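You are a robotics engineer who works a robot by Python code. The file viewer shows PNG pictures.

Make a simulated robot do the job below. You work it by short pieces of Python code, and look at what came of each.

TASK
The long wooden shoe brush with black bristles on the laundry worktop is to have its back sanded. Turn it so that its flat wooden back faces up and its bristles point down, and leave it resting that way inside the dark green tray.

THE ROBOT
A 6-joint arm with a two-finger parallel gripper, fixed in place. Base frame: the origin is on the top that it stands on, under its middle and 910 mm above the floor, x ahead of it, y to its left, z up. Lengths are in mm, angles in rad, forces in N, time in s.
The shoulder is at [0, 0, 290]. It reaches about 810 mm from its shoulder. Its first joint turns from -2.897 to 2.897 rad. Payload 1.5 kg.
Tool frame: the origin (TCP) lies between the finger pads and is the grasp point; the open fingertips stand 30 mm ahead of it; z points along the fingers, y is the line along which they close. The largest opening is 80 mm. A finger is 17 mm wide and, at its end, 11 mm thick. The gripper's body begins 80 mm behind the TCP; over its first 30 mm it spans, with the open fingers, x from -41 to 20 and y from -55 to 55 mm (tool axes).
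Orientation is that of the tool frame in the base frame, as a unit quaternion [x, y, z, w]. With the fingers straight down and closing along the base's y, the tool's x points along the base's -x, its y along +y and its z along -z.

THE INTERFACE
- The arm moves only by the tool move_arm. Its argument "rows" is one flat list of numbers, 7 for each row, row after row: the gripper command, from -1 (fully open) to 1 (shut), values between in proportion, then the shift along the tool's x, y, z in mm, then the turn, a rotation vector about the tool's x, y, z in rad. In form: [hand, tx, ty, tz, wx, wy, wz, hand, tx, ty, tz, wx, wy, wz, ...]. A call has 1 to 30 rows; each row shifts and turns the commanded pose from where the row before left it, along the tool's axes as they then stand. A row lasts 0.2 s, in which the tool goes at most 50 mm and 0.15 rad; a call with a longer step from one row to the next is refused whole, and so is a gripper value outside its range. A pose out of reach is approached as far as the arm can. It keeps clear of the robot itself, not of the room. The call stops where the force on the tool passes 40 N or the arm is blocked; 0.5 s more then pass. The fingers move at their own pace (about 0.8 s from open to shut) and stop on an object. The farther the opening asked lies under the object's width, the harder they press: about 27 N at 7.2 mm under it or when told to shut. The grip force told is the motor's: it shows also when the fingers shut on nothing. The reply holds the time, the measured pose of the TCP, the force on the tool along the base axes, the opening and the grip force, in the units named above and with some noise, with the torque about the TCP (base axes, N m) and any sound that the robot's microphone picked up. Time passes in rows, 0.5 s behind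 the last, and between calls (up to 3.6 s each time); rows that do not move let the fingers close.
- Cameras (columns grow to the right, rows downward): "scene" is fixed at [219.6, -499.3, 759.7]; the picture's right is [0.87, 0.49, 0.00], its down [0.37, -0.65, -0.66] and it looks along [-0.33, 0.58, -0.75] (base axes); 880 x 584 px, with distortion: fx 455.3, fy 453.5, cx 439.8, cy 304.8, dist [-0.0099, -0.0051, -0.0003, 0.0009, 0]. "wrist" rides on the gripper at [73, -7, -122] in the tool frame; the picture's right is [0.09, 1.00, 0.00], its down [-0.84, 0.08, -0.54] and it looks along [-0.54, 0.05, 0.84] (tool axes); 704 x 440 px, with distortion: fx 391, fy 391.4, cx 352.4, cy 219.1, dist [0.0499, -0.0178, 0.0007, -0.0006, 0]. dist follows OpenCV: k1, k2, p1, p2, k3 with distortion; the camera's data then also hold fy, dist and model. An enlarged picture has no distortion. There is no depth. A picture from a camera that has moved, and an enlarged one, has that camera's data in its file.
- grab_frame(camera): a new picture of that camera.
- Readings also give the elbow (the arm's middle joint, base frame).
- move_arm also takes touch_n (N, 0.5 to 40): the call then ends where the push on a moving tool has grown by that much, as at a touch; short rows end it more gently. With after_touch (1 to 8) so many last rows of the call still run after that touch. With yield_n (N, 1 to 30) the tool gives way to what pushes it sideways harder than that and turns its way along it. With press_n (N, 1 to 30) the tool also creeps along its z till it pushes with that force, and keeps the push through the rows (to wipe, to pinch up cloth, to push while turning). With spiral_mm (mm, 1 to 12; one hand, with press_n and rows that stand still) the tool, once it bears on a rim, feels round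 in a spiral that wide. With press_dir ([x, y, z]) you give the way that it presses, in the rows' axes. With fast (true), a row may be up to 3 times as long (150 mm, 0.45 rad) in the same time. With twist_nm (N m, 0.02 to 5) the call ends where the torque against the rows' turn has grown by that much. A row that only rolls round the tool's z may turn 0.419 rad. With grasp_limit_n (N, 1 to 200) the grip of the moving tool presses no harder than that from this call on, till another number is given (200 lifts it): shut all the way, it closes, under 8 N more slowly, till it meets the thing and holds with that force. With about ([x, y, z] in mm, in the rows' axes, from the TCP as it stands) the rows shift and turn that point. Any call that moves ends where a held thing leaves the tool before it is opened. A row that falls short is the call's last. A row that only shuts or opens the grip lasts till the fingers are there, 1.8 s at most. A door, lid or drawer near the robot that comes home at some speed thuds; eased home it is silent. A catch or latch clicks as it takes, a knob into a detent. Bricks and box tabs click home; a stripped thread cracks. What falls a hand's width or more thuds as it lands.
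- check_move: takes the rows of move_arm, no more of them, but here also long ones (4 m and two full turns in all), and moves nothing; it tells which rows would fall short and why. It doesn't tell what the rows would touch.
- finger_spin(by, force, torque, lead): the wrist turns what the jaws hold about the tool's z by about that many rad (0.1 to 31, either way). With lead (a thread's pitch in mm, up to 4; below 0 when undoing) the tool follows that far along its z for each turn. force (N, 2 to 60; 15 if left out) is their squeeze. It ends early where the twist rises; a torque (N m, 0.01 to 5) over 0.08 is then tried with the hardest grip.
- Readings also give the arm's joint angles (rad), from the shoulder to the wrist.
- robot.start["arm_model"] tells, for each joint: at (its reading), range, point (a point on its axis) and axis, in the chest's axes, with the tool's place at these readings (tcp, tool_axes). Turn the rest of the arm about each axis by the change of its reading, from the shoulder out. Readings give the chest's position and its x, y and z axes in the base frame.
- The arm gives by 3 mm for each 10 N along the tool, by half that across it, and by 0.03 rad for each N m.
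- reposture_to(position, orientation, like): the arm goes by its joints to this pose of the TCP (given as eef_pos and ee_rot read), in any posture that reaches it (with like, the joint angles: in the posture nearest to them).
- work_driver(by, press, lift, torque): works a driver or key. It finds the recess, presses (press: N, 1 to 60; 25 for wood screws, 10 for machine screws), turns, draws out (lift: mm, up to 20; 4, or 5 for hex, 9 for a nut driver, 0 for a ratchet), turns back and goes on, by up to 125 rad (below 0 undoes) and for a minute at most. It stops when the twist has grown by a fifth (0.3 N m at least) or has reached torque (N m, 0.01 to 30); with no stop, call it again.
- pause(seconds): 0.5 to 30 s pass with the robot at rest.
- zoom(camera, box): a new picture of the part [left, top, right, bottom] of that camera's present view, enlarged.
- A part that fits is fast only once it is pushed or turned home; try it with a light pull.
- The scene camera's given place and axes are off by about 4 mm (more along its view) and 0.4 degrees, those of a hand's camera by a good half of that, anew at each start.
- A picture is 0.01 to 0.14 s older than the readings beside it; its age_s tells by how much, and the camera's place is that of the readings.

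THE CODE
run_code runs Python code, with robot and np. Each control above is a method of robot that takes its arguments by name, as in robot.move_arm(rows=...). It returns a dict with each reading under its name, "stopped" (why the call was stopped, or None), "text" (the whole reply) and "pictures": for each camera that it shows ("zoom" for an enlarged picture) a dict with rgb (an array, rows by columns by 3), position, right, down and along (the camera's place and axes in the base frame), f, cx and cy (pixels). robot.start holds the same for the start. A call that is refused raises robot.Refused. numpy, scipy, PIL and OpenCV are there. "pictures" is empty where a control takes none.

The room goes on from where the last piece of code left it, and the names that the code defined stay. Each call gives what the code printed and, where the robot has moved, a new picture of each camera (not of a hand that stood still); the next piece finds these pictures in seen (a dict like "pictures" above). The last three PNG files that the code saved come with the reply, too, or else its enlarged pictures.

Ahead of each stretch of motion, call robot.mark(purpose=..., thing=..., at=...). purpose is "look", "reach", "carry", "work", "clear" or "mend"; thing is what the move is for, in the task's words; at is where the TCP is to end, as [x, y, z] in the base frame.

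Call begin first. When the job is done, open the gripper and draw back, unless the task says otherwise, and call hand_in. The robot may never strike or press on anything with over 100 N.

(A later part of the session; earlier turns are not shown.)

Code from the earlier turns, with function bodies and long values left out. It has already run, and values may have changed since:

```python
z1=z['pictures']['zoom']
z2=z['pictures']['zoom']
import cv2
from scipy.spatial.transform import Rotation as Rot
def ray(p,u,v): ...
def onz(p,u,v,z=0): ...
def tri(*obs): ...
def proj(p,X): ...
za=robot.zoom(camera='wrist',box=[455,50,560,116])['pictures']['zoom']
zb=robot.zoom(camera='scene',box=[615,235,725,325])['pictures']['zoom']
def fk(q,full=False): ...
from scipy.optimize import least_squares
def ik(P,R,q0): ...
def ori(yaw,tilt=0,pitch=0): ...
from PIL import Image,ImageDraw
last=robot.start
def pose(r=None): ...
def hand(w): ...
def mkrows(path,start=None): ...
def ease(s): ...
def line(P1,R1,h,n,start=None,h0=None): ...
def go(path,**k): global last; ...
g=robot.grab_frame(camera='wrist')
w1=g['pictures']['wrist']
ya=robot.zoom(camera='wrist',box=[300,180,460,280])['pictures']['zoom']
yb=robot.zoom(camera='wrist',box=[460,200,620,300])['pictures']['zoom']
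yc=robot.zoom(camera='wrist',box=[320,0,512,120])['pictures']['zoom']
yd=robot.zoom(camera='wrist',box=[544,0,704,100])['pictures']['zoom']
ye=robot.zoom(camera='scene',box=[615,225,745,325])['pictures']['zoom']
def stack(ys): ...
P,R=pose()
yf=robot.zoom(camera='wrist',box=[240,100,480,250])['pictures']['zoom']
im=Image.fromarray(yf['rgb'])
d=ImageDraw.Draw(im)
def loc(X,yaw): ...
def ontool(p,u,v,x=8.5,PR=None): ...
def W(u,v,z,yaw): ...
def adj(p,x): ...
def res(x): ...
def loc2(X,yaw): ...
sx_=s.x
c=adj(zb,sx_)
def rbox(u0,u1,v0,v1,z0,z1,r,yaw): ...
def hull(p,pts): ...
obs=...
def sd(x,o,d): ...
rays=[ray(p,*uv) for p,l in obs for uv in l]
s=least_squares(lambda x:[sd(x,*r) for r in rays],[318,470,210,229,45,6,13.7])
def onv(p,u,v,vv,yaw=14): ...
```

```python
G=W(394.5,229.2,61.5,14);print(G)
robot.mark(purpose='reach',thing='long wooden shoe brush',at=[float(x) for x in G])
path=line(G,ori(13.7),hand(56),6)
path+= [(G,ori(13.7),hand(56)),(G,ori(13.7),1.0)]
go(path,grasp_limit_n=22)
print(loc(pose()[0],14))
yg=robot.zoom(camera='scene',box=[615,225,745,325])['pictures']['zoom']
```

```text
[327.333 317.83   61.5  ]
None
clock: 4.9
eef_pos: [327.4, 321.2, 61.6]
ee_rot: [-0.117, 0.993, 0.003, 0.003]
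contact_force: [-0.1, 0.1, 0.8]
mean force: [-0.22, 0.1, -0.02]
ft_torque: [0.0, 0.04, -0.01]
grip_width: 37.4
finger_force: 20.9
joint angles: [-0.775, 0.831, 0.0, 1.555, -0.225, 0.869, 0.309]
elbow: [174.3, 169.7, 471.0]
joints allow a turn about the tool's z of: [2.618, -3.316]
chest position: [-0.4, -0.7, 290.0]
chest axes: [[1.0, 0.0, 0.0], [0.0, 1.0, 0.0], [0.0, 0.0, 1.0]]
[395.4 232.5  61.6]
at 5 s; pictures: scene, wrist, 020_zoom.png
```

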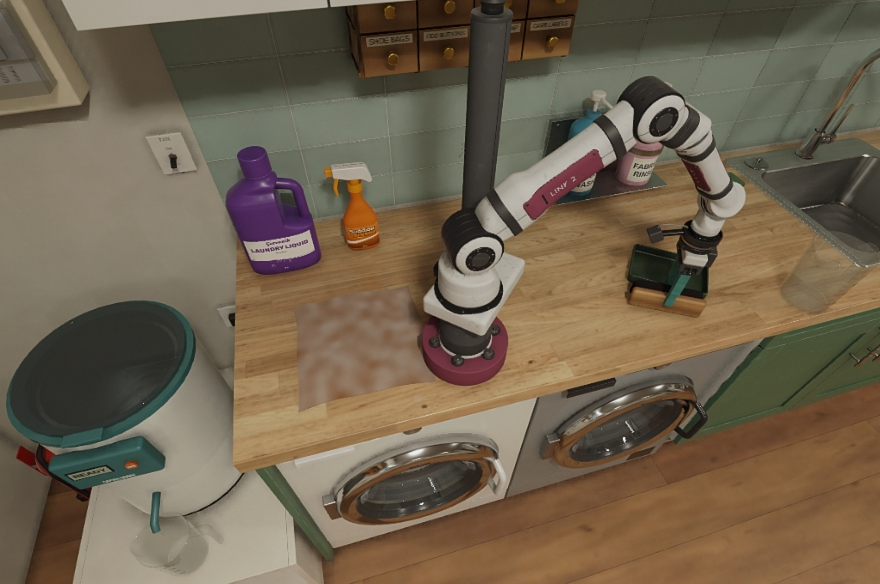

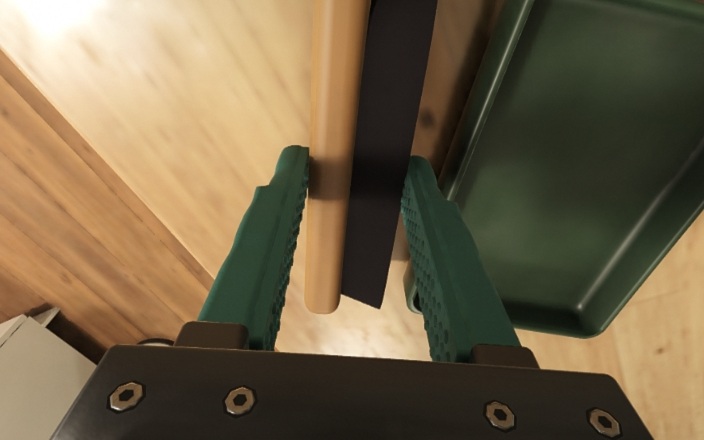

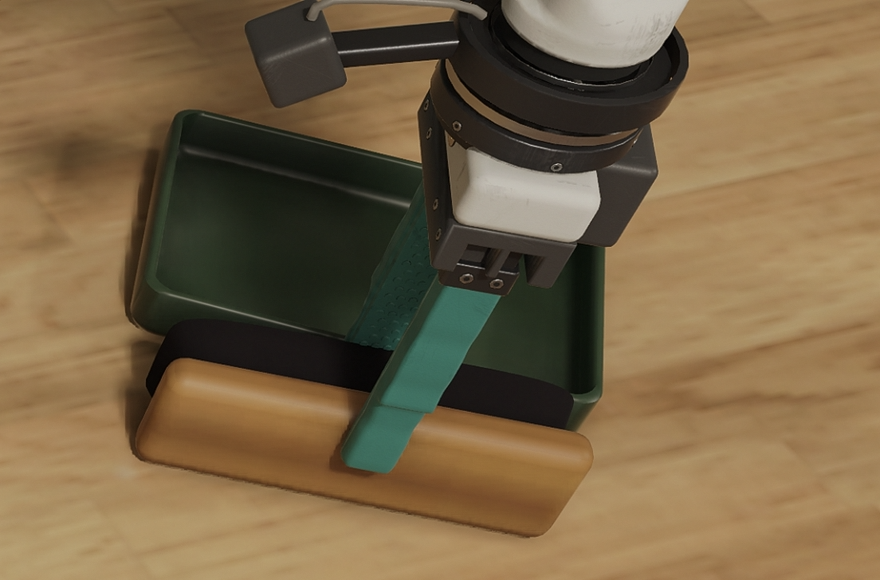

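```python
Pg,Rg=pose();w2=seen['wrist']
yh=robot.zoom(camera='wrist',box=[280,240,440,340])['pictures']['zoom']
print('tray now',[loc(onz(w2,*uv,24),8) for uv in [(535,0),(455,200),(703,208),(608,326),(560,335)]])
TH=65;YAW=7.7
def place(th,pv=415.5,pz=3.0,u=370.5):
    t=np.radians(th);return W(u,pv-61*np.sin(t)+20*np.cos(t),pz+61*np.cos(t)+20*np.sin(t),8)
Pf=place(TH);print(Pf)
Pa=Pf+[0,0,30]
ss=np.linspace(0,1,400)
def tl(s):
    x=np.clip((s-.2)/.8,0,1);return TH*x**1.5
Rs=[ori(13.5+(YAW-180-13.5)*s,tl(s)) for s in ss]
L=np.r_[0,np.cumsum([Rot.from_matrix(a.T@b).magnitude() for a,b in zip(Rs[:-1],Rs[1:])])];print(L[-1])
w=np.array([0,0,.15,.5,.85]+[1]*22+[.85,.55,.2]);cw=np.cumsum(w)/w.sum();print(L[-1]/w.sum())
from scipy.interpolate import PchipInterpolator
zf=PchipInterpolator([0,1,2,3,4,6,12,20,30],[Pg[2],69,86,102,112,119,119,106,Pa[2]])
path=[];q=np.array(last['joint angles'])
cor=np.array([[x,y,z] for x in(-76,76) for y in(-20,20) for z in(16,61.5)])
for i in range(30):
    s=np.interp(cw[i]*L[-1],L,ss);R=ori(13.5+(YAW-180-13.5)*s,tl(s))
    P=Pg+(Pa-Pg)*s;P[2]=zf(i+1);path.append((P,R,1.0))
    q,e=ik(P,R,q);print(i,P.round(),q.round(2),round(e,1),'low',(P+cor@R.T)[:,2].min().round())
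carry=path
print(robot.check_move(rows=mkrows(carry))['text'])
```

```text
tray now [array([296.1, 322.9,  24. ]), array([378.2, 322.4,  24. ]), array([361.5, 436.1,  24. ]), array([442.6, 436. ,  24. ]), array([455.1, 412.9,  24. ])]
[315.586 416.643  46.906]
3.504535090098853
0.13962291195612958
0 [327. 321.  69.] [-0.78  0.82  0.    1.54 -0.24  0.91  0.3 ] 0.0 low 8.0
1 [327. 321.  86.] [-0.78  0.79  0.    1.54 -0.25  0.95  0.29] 0.0 low 24.0
2 [327. 322. 102.] [-0.78  0.76  0.    1.53 -0.27  1.    0.3 ] 0.0 low 41.0
3 [327. 324. 112.] [-0.78  0.74  0.    1.52 -0.28  1.03  0.36] 0.0 low 50.0
4 [327. 327. 117.] [-0.79  0.74  0.    1.5  -0.28  1.06  0.48] 0.0 low 55.0
5 [326. 331. 119.] [-0.79  0.74  0.    1.48 -0.29  1.07  0.62] 0.0 low 58.0
6 [326. 336. 119.] [-0.8   0.75  0.    1.47 -0.29  1.08  0.76] 0.0 low 58.0
7 [325. 340. 119.] [-0.81  0.76  0.    1.45 -0.29  1.09  0.91] 0.0 low 58.0
8 [325. 344. 119.] [-0.82  0.77  0.    1.42 -0.31  1.12  1.05] 0.0 low 57.0
9 [324. 348. 119.] [-0.82  0.8   0.    1.38 -0.33  1.18  1.17] 0.0 low 57.0
10 [324. 352. 119.] [-0.83  0.83  0.    1.31 -0.34  1.25  1.28] 0.0 low 56.0
11 [323. 356. 119.] [-0.82  0.87  0.    1.24 -0.35  1.34  1.38] 0.0 low 56.0
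12 [323. 360. 119.] [-0.82  0.91  0.    1.17 -0.36  1.42  1.46] 0.0 low 55.0
13 [322. 364. 118.] [-0.81  0.95  0.    1.1  -0.35  1.51  1.54] 0.0 low 54.0
14 [322. 367. 116.] [-0.79  0.99  0.    1.02 -0.34  1.59  1.61] 0.0 low 52.0
15 [321. 371. 115.] [-0.78  1.03  0.    0.96 -0.31  1.65  1.69] 0.0 low 50.0
16 [321. 375. 113.] [-0.75  1.07  0.    0.92 -0.27  1.7   1.76] 0.0 low 48.0
17 [320. 379. 110.] [-0.73  1.09  0.    0.9  -0.21  1.72  1.84] 0.0 low 46.0
18 [320. 382. 108.] [-0.71  1.1   0.    0.9  -0.13  1.71  1.92] 0.0 low 44.0
19 [319. 386. 106.] [-0.68  1.1   0.    0.94 -0.04  1.67  1.99] 0.0 low 43.0
20 [319. 390. 104.] [-0.65  1.09  0.    1.    0.08  1.61  2.06] 0.0 low 42.0
21 [318. 393. 101.] [-0.63  1.07  0.    1.07  0.21  1.53  2.11] 0.0 low 41.0
22 [318. 397.  99.] [-0.6   1.05  0.    1.17  0.35  1.44  2.14] 0.0 low 40.0
23 [318. 401.  96.] [-0.58  1.03  0.    1.27  0.52  1.35  2.14] 0.0 low 39.0
24 [317. 404.  93.] [-0.56  1.01  0.    1.38  0.7   1.27  2.11] 0.0 low 38.0
25 [317. 408.  90.] [-0.55  1.    0.    1.48  0.9   1.2   2.03] 0.0 low 38.0
26 [316. 411.  87.] [-0.55  1.    0.    1.59  1.11  1.16  1.92] 0.0 low 38.0
27 [316. 414.  84.] [-0.55  1.    0.    1.67  1.3   1.16  1.79] 0.0 low 37.0
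28 [316. 416.  80.] [-0.56  1.01  0.    1.72  1.42  1.18  1.7 ] 0.0 low 36.0
29 [316. 417.  77.] [-0.56  1.02  0.    1.73  1.47  1.19  1.66] 0.0 low 33.0
every row is in reach
at 5 s; pictures: scene, wrist, 022_zoom.png
```

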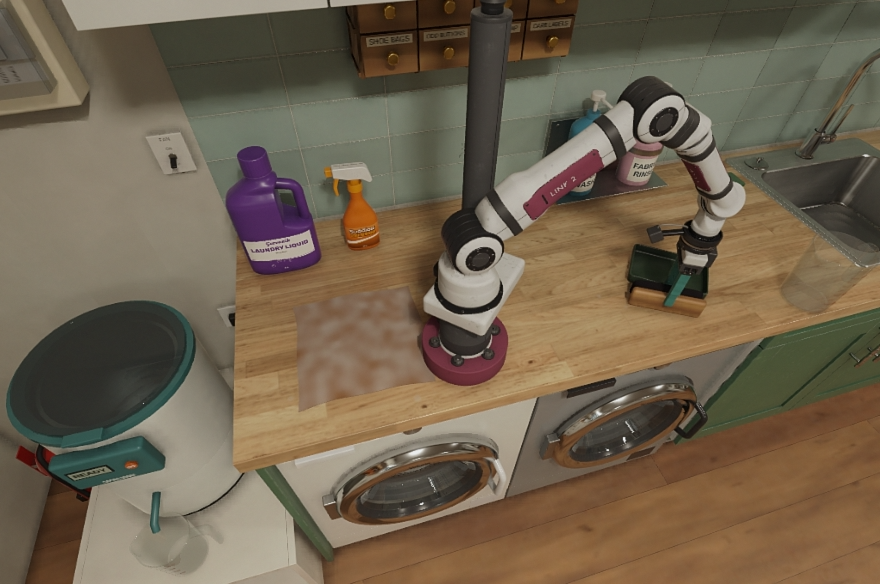

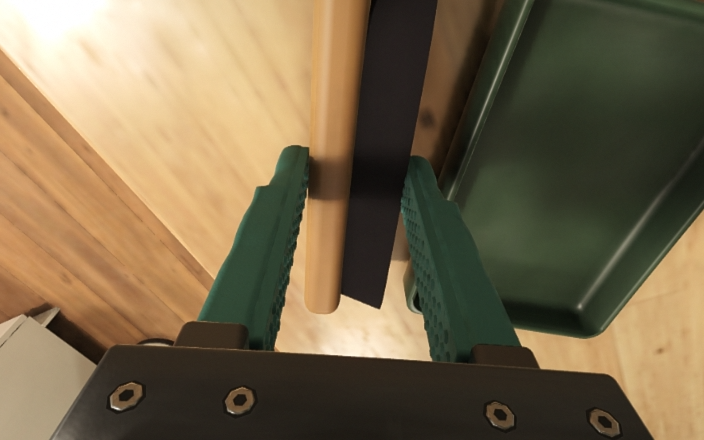

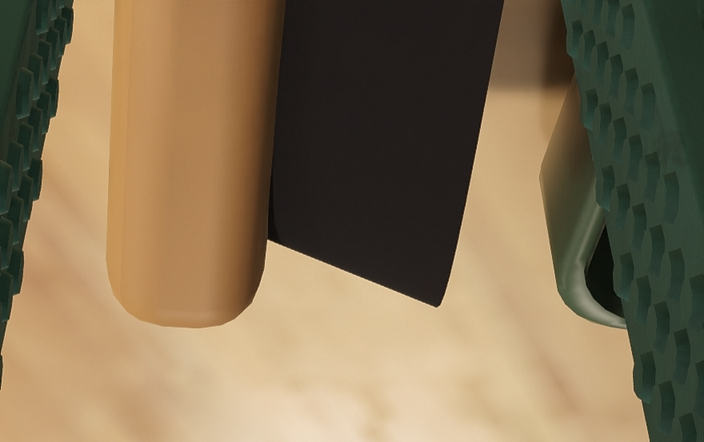

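```python
robot.mark(purpose='carry',thing='long wooden shoe brush',at=[float(x) for x in Pf])
go(carry)
P,R=pose();print(loc(P,8),loc(Pa,8),np.degrees(Rot.from_matrix(R@carry[-1][1].T).as_rotvec()))
yi=robot.zoom(camera='scene',box=[615,215,745,315])['pictures']['zoom']
yj=robot.zoom(camera='wrist',box=[260,180,540,355])['pictures']['zoom']
```

```text
None
clock: 11.3
eef_pos: [314.3, 415.8, 74.7]
ee_rot: [0.841, 0.057, -0.038, -0.536]
contact_force: [0.9, 1.1, -0.4]
ft_torque: [-0.02, 0.03, 0.0]
grip_width: 37.8
finger_force: 20.9
joint angles: [-0.559, 1.026, 0.0, 1.737, 1.466, 1.19, 1.655]
elbow: [232.5, 141.8, 421.1]
joints allow a turn about the tool's z of: [1.222, -4.538]
chest position: [-0.4, -0.7, 290.0]
chest axes: [[1.0, 0.0, 0.0], [0.0, 1.0, 0.0], [0.0, 0.0, 1.0]]
[369.1 368.   74.7] [370.5 368.7  76.9] [0.011 0.164 0.157]
at 11 s; pictures: scene, wrist, 026_zoom.png, 027_zoom.png
```

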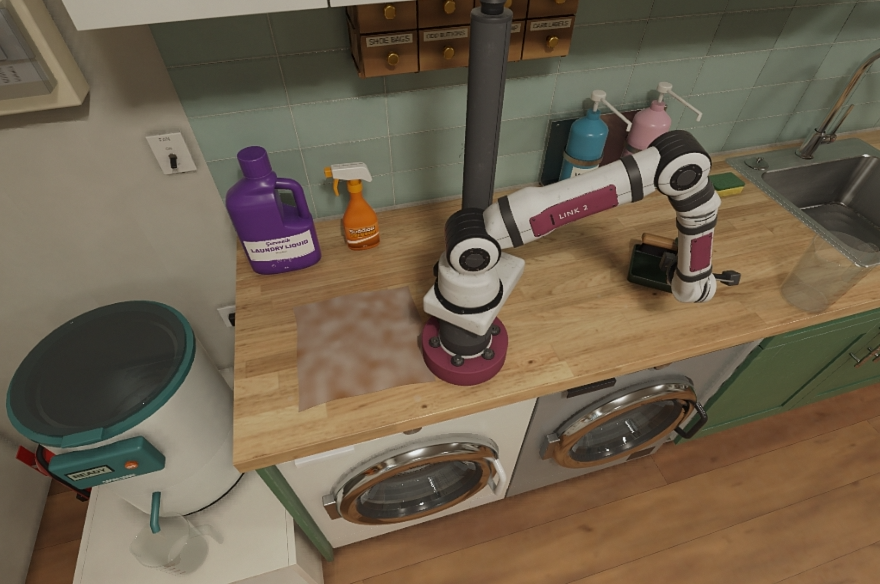

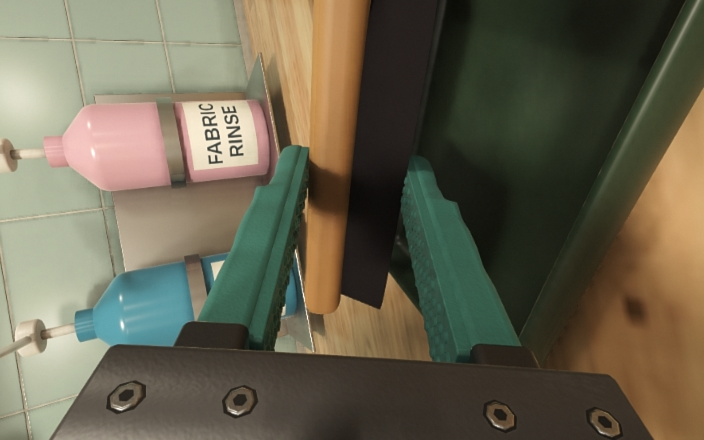

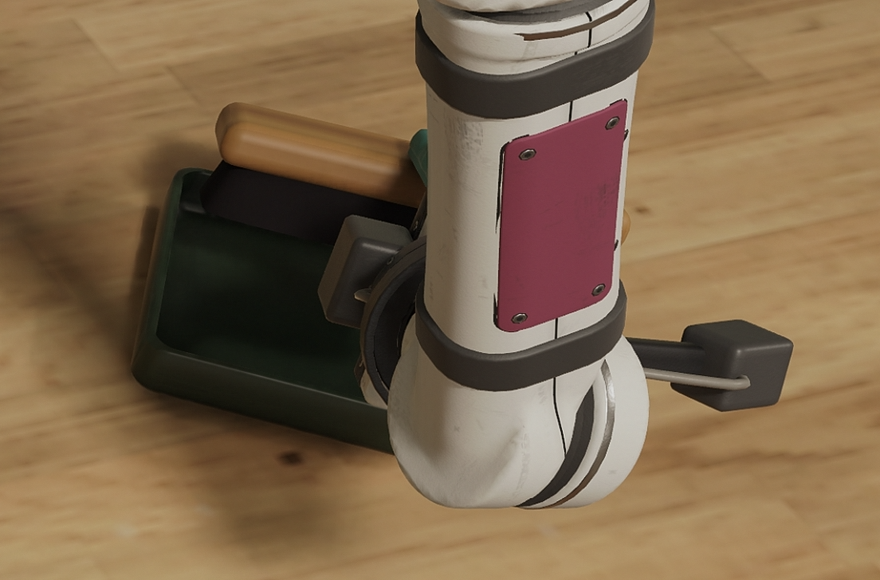

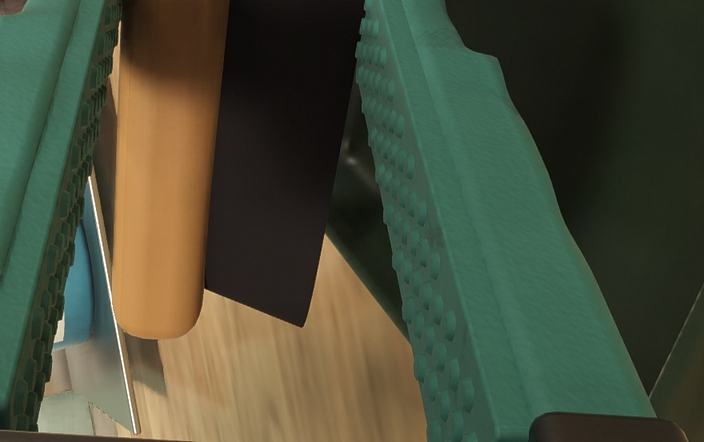

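```python
w3=seen['wrist']
def overlay(p,PR,name,gain=1.0,sc=1):
    im=Image.fromarray((255*(p['rgb']/255.)**gain).astype('uint8'));im=im.resize((im.width*sc,im.height*sc),Image.BICUBIC);d=ImageDraw.Draw(im)
    def seg(a,b,col):
        pts=[a+(b-a)*t for t in np.linspace(0,1,30)]
        pts=[tuple(sc*proj(p,X)) for X in pts if (X-p['position'])@p['along']>0.55*np.linalg.norm(X-p['position'])]
        if len(pts)>1:d.line(pts,fill=col)
    for (u0,u1,v0,v1,z,col) in [(288.6,451,322,433.3,24,'yellow'),(284.6,455,318,437.3,24,'red')]:
        c=[W(u0,v0+.5,z,8),W(u1,v0-.5,z,8),W(u1,v1-.5,z,8),W(u0,v1+.5,z,8)]
        for i in range(4):seg(c[i],c[(i+1)%4],col)
    if PR is not None:
        P,R=PR
        for y in(-20,20):
            c=[P+R@np.array(k) for k in[(-75,y,16),(75,y,16),(75,y,61.5),(-75,y,61.5)]]
            for i in range(4):seg(c[i],c[(i+1)%4],'cyan')
    im.save(name)
overlay(w3,pose(),'o1.png',.6,2);overlay(adj(yi,sx_),pose(),'o2.png',.6)
print('-x rim',[loc(onz(yj,*uv,24),8) for uv in [(326,233),(407,338)]])
print('near rim inner',[loc(onz(w3,*uv,24),8) for uv in [(686,0),(600,172),(521,333)]])
print('near bottom',[loc(onz(w3,*uv,2),8) for uv in [(703,88),(620,225),(536,360)]])
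print('knot',tri((w3,634,308),(yc,357,369)),onz(w3,634,308),onz(yc,357,369),onz(w2,427,119))
```

```text
-x rim [array([290.5, 409.1,  24. ]), array([290.1, 373.9,  24. ])]
near rim inner [array([441., 320.,  24.]), array([399.4, 320.4,  24. ]), array([332.8, 321.1,  24. ])]
near bottom [array([422.1, 318. ,   2. ]), array([378. , 319.2,   2. ]), array([305.5, 322.7,   2. ])]
knot (array([305.5, 351.3,  -4.3]), [0.1, 0.1]) [308.444 350.469   0.   ] [304.529 350.17    0.   ] [304.804 350.447   0.   ]
at 11 s; pictures: o1.png, o2.png
```

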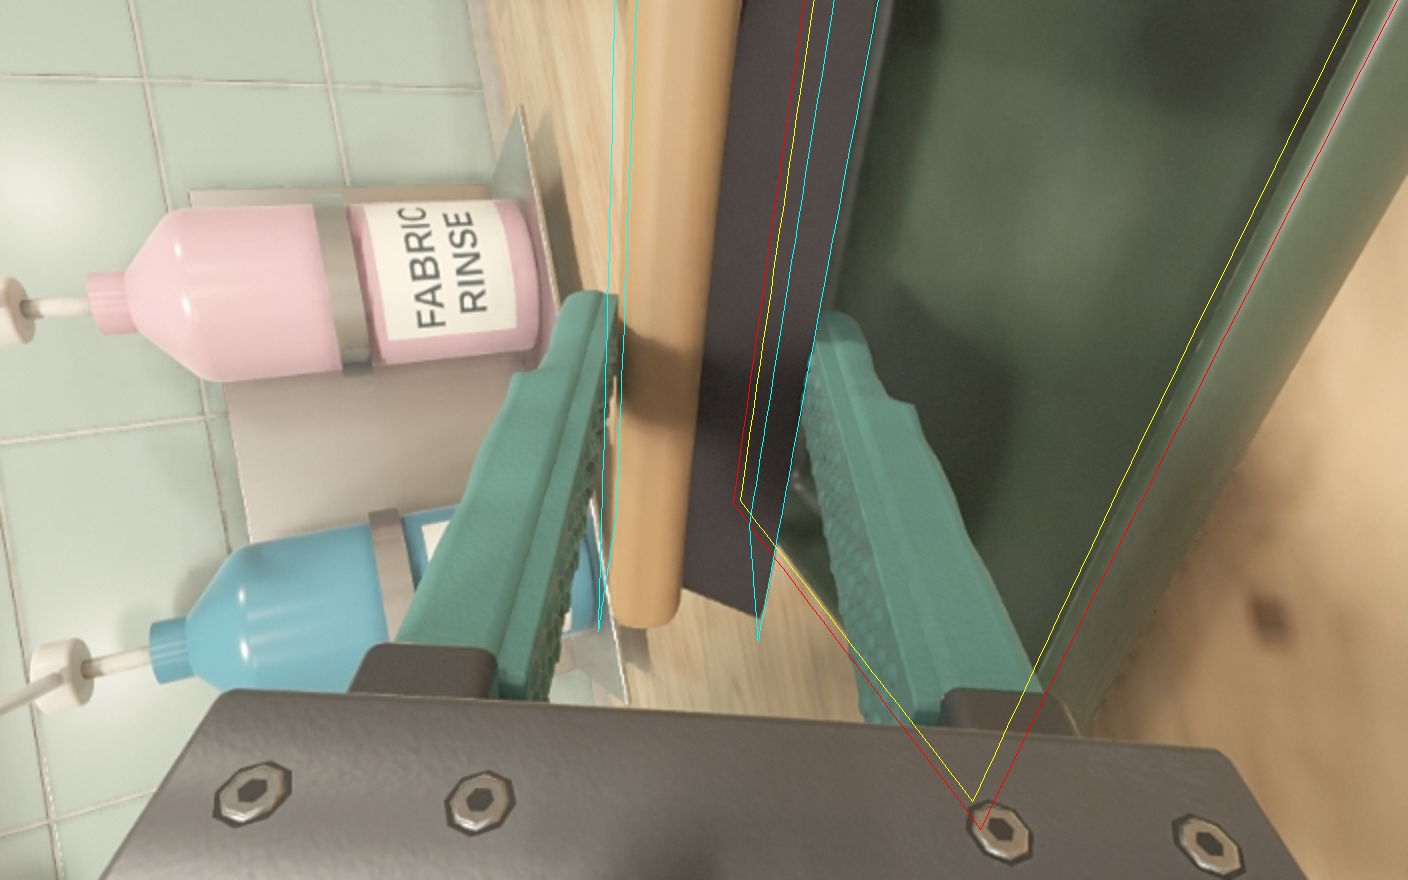

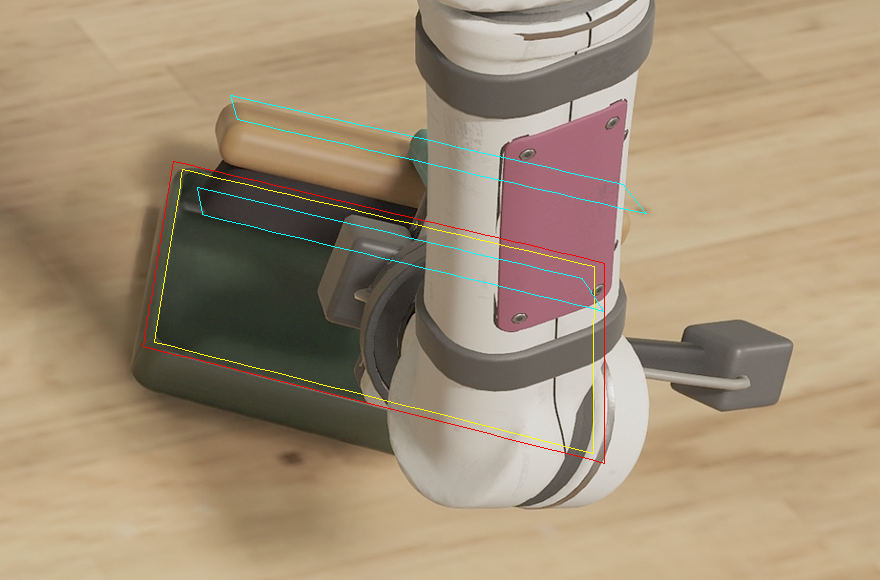

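```python
Rf=ori(YAW-180,TH)
path=line(W(371.3,368.5,53,8),Rf,1.0,7)[:-1]
path+=[(W(371.3,368.5,z,8),Rf,1.0) for z in np.arange(52.8,42.5,-1.0)]
go(path,touch_n=2.5)
P,R=pose();print(loc(P,8),np.degrees(Rot.from_matrix(R@Rf.T).as_rotvec()))
yi=robot.zoom(camera='scene',box=[615,215,745,315])['pictures']['zoom']
w4=robot.grab_frame(camera='wrist')['pictures']['wrist']
overlay(w4,pose(),'o1.png',.6,2);overlay(adj(yi,sx_),pose(),'o2.png',.6)
```

```text
stopped in row 17: the force on the tool changed by as much as was asked; the commanded pose now lies on the row's line, as far along as the tool got
clock: 15.4
eef_pos: [314.7, 416.1, 47.3]
ee_rot: [0.841, 0.057, -0.039, -0.537]
contact_force: [-0.2, -0.7, 0.7]
ft_torque: [-0.01, 0.03, 0.01]
grip_width: 37.8
finger_force: 20.3
joint angles: [-0.557, 1.115, 0.0, 1.681, 1.482, 1.201, 1.614]
elbow: [241.0, 150.5, 394.9]
joints allow a turn about the tool's z of: [1.396, -4.538]
chest position: [-0.4, -0.7, 290.0]
chest axes: [[1.0, 0.0, 0.0], [0.0, 1.0, 0.0], [0.0, 0.0, 1.0]]
stopped in row 17: the force on the tool changed by as much as was asked; the commanded pose now lies on the row's line, as far along as the tool got
[369.5 368.3  47.3] [0.101 0.267 0.215]
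at 15 s; pictures: scene, wrist, o1.png, o2.png
```

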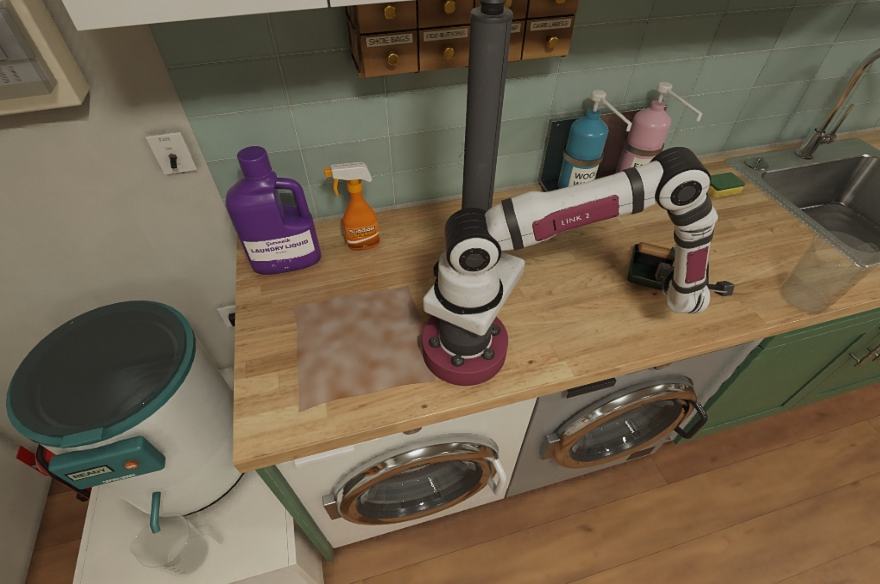

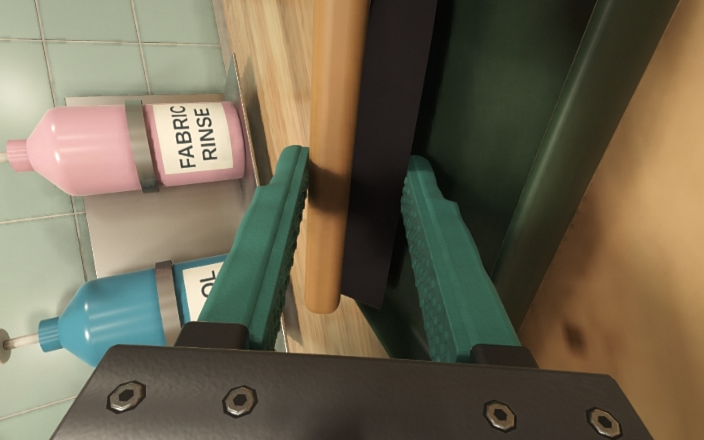

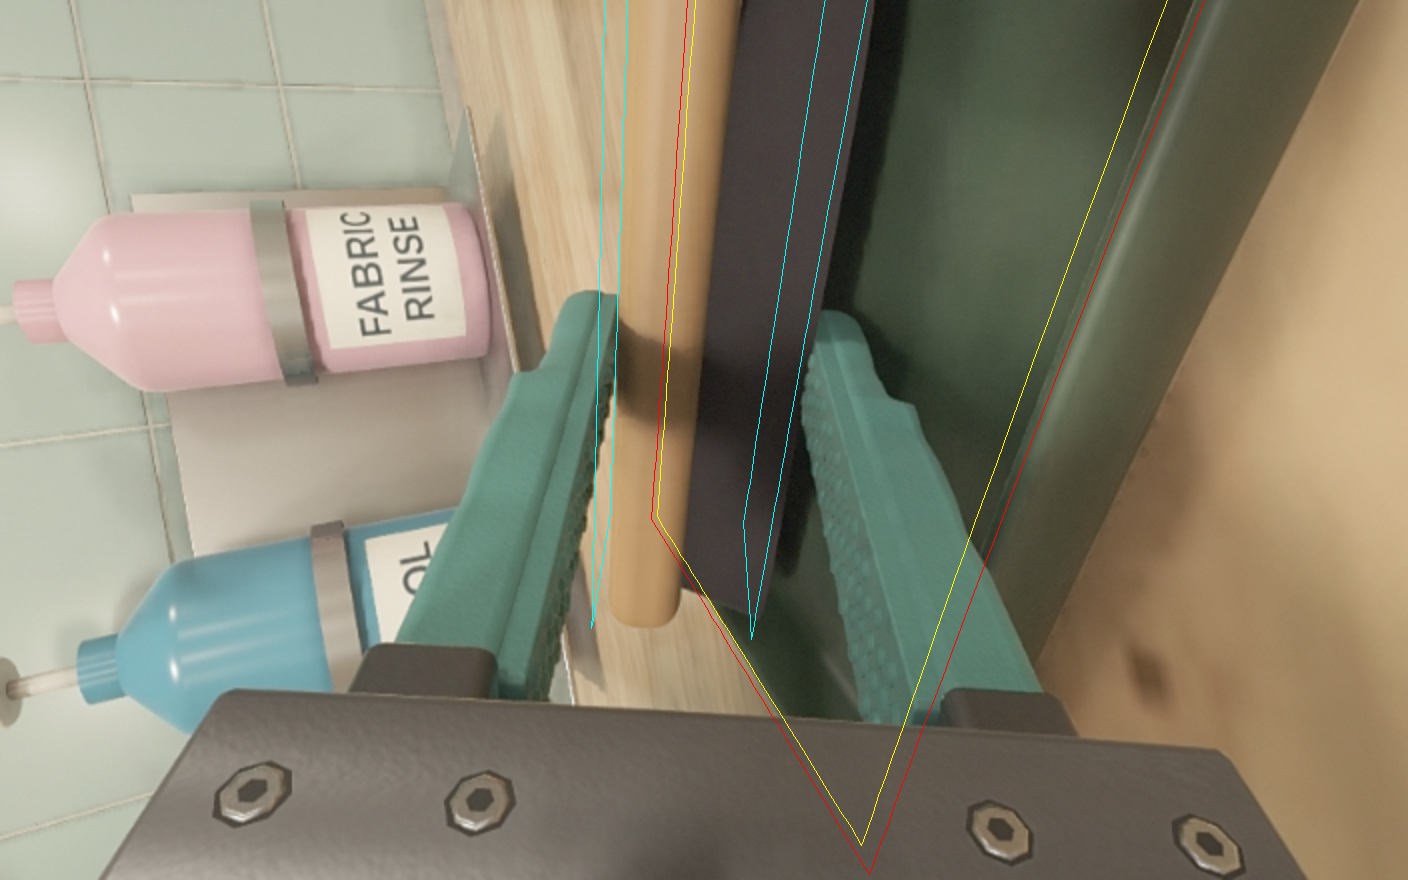

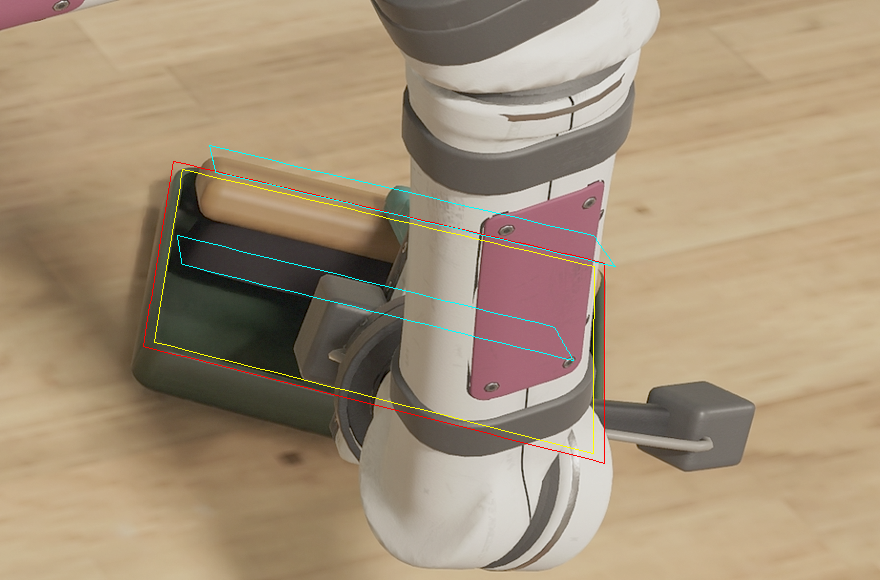

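```python
P,R=pose();l=loc2(P,8)
def tcpF(v,z,th,w):
    t=np.radians(th);return W(l[0],v-32*np.sin(t)+w/2*np.cos(t),z+32*np.cos(t)+w/2*np.sin(t),8)
path=[(P,R,hand(43.5))]
for v,z,th,w in [(386.5,15,64.3,43.5),(382,16,62,47),(376,16.5,58.5,50.5),(369.5,16.5,54.5,54),(363.5,17,51,57.5),(359.5,18.5,48.5,57.5),(358,20,47.5,57.5)]:
    t=np.radians(th);a=np.arctan2(z-3.5,415-v) if v>371 else 0
    uv,uz=v+w*np.cos(t),z+w*np.sin(t)
    print('rim',round((v-321.5)*np.cos(t)-(24-z)*np.sin(t),1),'upper',round((uv-415)*np.sin(a)+(uz-3.5)*np.cos(a)-40,1))
    path.append((tcpF(v,z,th,w),ori(YAW-180,th),hand(w)))
print(robot.check_move(rows=mkrows(path))['text'])
robot.mark(purpose='clear',thing='long wooden shoe brush',at=[float(x) for x in path[-1][0]])
go(path)
P,R=pose();print(loc(P,8))
yi=robot.zoom(camera='scene',box=[615,215,745,315])['pictures']['zoom']
```

```text
rim 20.1 upper 3.4
rim 21.3 upper 6.6
rim 22.1 upper 9.2
rim 21.8 upper 17.0
rim 21.0 upper 18.2
rim 21.1 upper 18.1
rim 21.7 upper 18.9
every row is in reach
None
clock: 17.7
eef_pos: [317.8, 402.2, 62.3]
ee_rot: [0.913, 0.061, -0.023, -0.402]
contact_force: [-0.2, -0.7, 0.0]
ft_torque: [0.0, 0.0, 0.01]
grip_width: 57.5
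finger_force: 0.1
joint angles: [-0.613, 0.918, 0.0, 1.74, 1.344, 0.824, 2.026]
elbow: [213.0, 146.3, 446.8]
joints allow a turn about the tool's z of: [0.873, -5.061]
chest position: [-0.4, -0.7, 290.0]
chest axes: [[1.0, 0.0, 0.0], [0.0, 1.0, 0.0], [0.0, 0.0, 1.0]]
[370.7 354.1  62.3]
at 18 s; pictures: scene, wrist, 035_zoom.png
```

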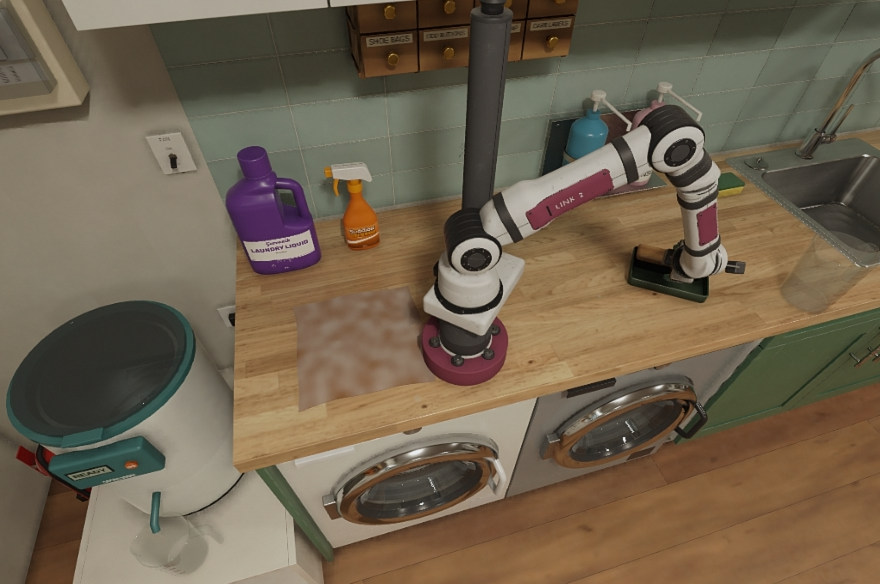

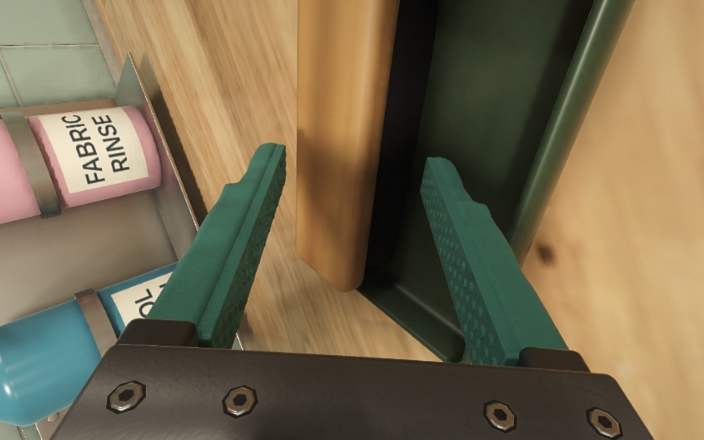

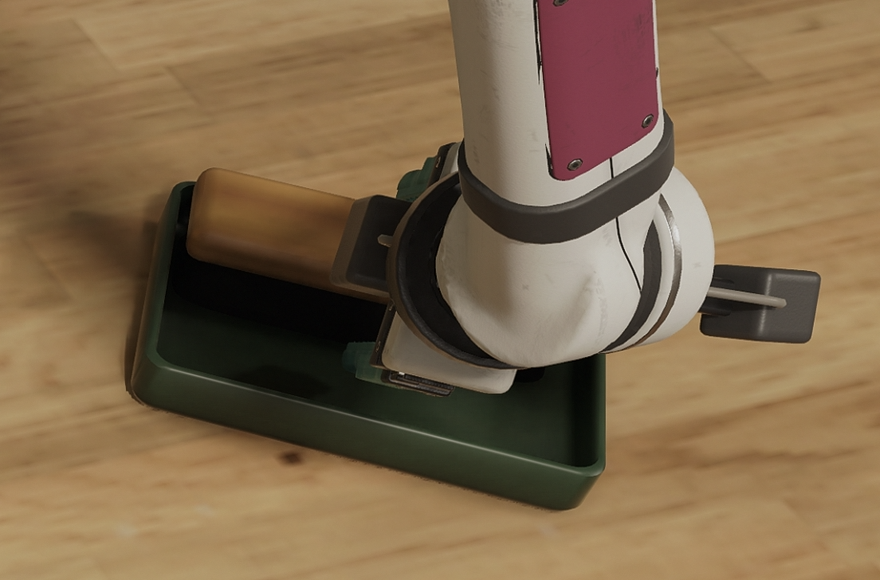

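```python
P,R=pose();E=W(370.7,305,205,8)
path=line(E,R,hand(57.5),8)
path=[(p,r,h if i<3 else -1.0) for i,(p,r,h) in enumerate(path)]
q=np.array(last['joint angles']);qs=[]
for p,r,h in path:
    q,e=ik(p,r,q);qs.append(q);print(q.round(2))
c=robot.check_move(rows=mkrows(path))['text'];print(c)
if 'every row is in reach' in c and np.abs(np.diff(qs,axis=0)).max()<.3:
    robot.mark(purpose='clear',thing='long wooden shoe brush',at=[float(x) for x in E])
    go(path)
    yk=robot.zoom(camera='scene',box=[615,225,745,325])['pictures']['zoom']
```

```text
[-0.61  0.9   0.    1.75  1.33  0.83  2.04]
[-0.6   0.85  0.    1.77  1.29  0.84  2.08]
[-0.58  0.78  0.    1.8   1.22  0.85  2.13]
[-0.56  0.71  0.    1.82  1.15  0.87  2.2 ]
[-0.54  0.64  0.    1.84  1.07  0.9   2.27]
[-0.52  0.58  0.    1.84  0.99  0.94  2.32]
[-0.51  0.54  0.    1.84  0.94  0.96  2.37]
[-0.5   0.52  0.    1.84  0.92  0.97  2.38]
every row is in reach
None
clock: 19.7
eef_pos: [323.3, 355.9, 203.8]
ee_rot: [0.914, 0.062, -0.025, -0.4]
contact_force: [0.4, 0.7, -0.1]
ft_torque: [0.02, 0.0, 0.03]
grip_width: 79.7
finger_force: 0.0
joint angles: [-0.504, 0.525, 0.0, 1.833, 0.913, 0.974, 2.391]
elbow: [153.3, 85.0, 532.2]
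joints allow a turn about the tool's z of: [0.524, -5.411]
chest position: [-0.4, -0.7, 290.0]
chest axes: [[1.0, 0.0, 0.0], [0.0, 1.0, 0.0], [0.0, 0.0, 1.0]]
at 20 s; pictures: scene, wrist, 039_zoom.png
```

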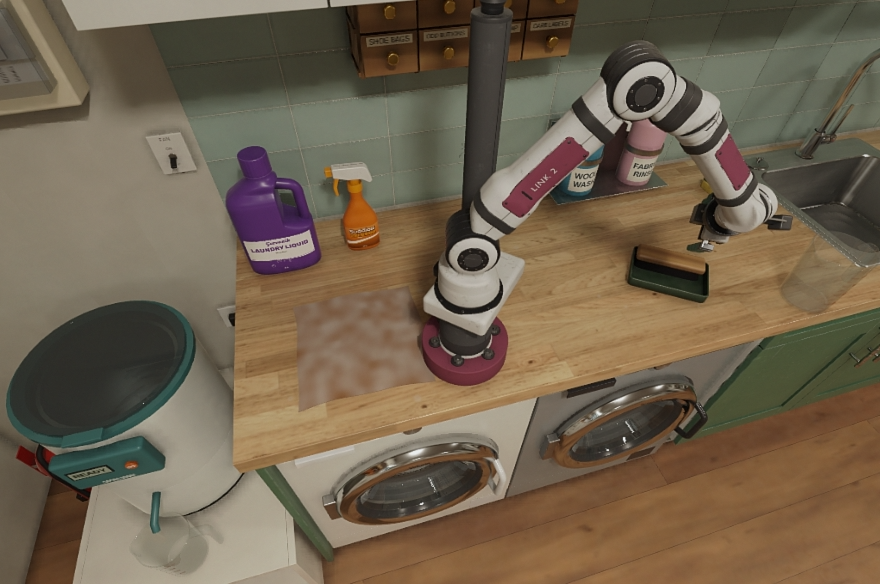

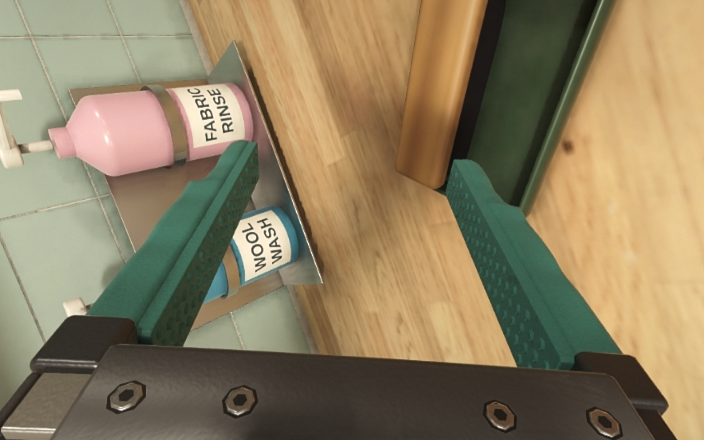

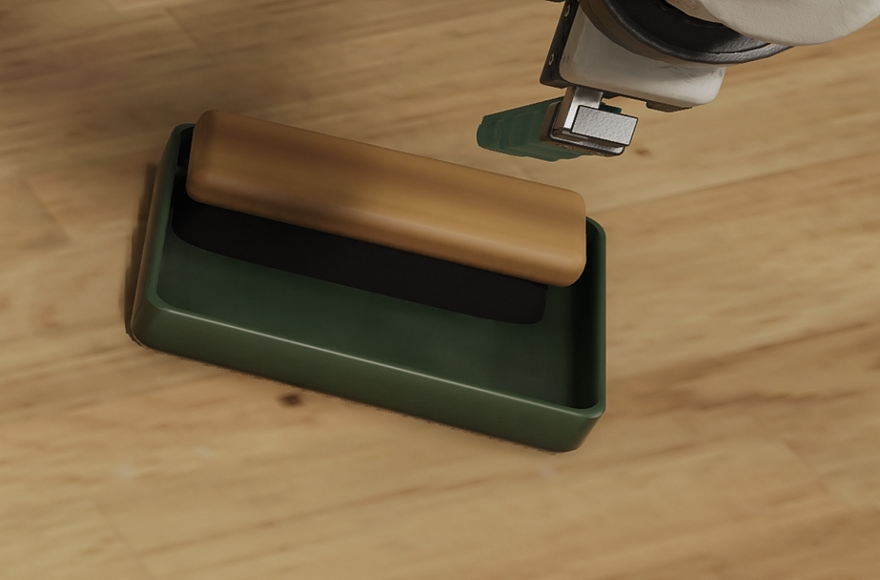

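```python
ck=adj(yk,sx_);ce=adj(ye,sx_);w5=seen['wrist']
print('tray before',[loc(onz(ce,*uv,24),8) for uv in [(180,112),(598,402),(146,288),(602,212)]])
print('tray after ',[loc(onz(ck,*uv,24),8) for uv in [(176,126),(599,416),(146,303),(602,225)]])
print('back corners',[loc(onz(ck,*uv,40),8) for uv in [(207,112),(583,194),(580,268),(190,185)]])
print('bristle foot',[loc(onz(ck,*uv,3.5),8) for uv in [(180,240),(250,266),(400,300),(540,322)]])
print('wrist near rim',[loc(onz(w5,*uv,24),8) for uv in [(598,0),(521,200)]])
print('wrist far back edge',[loc(onz(w5,*uv,42),8) for uv in [(422,0),(397,165)]])
Image.fromarray((255*(yk['rgb']/255.)**.55).astype('uint8')).save('end.png')
```

```text
tray before [array([287.7, 433.3,  24. ]), array([452.7, 318.5,  24. ]), array([285.7, 319.3,  24. ]), array([453.9, 432.1,  24. ])]
tray after  [array([287. , 423.5,  24. ]), array([453.1, 310.9,  24. ]), array([286.6, 310.7,  24. ]), array([454. , 423.9,  24. ])]
back corners [array([295.1, 416.5,  40. ]), array([440.3, 419.7,  40. ]), array([439.5, 373.9,  40. ]), array([292.9, 367.9,  40. ])]
bristle foot [array([299.5, 377.1,   3.5]), array([327.8, 371.6,   3.5]), array([386.1, 373.3,   3.5]), array([439.2, 380.6,   3.5])]
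wrist near rim [array([439.9, 310.8,  24. ]), array([314.4, 311.4,  24. ])]
wrist far back edge [array([429.3, 416.4,  42. ]), array([306. , 414.1,  42. ])]
at 20 s; pictures: end.png
```

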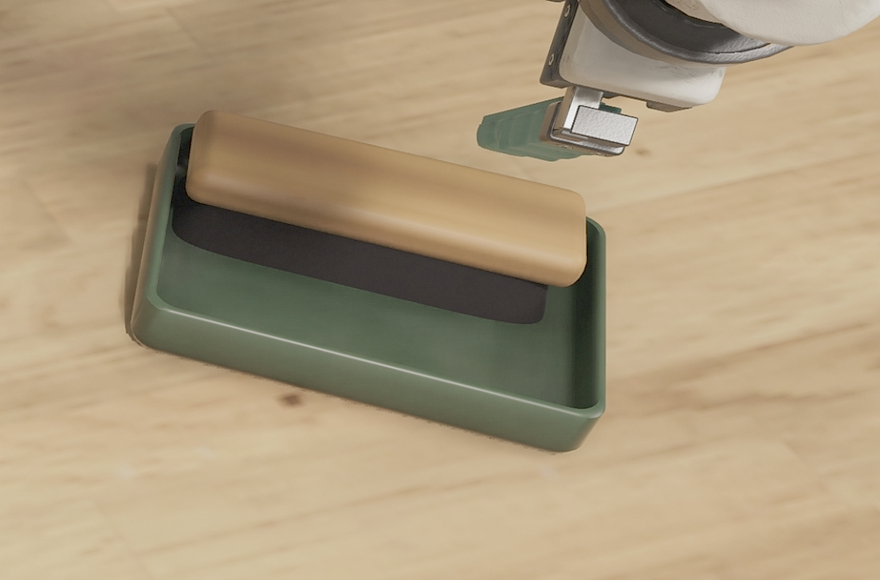

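Request:
hand_in()

```text
Handed in.
```

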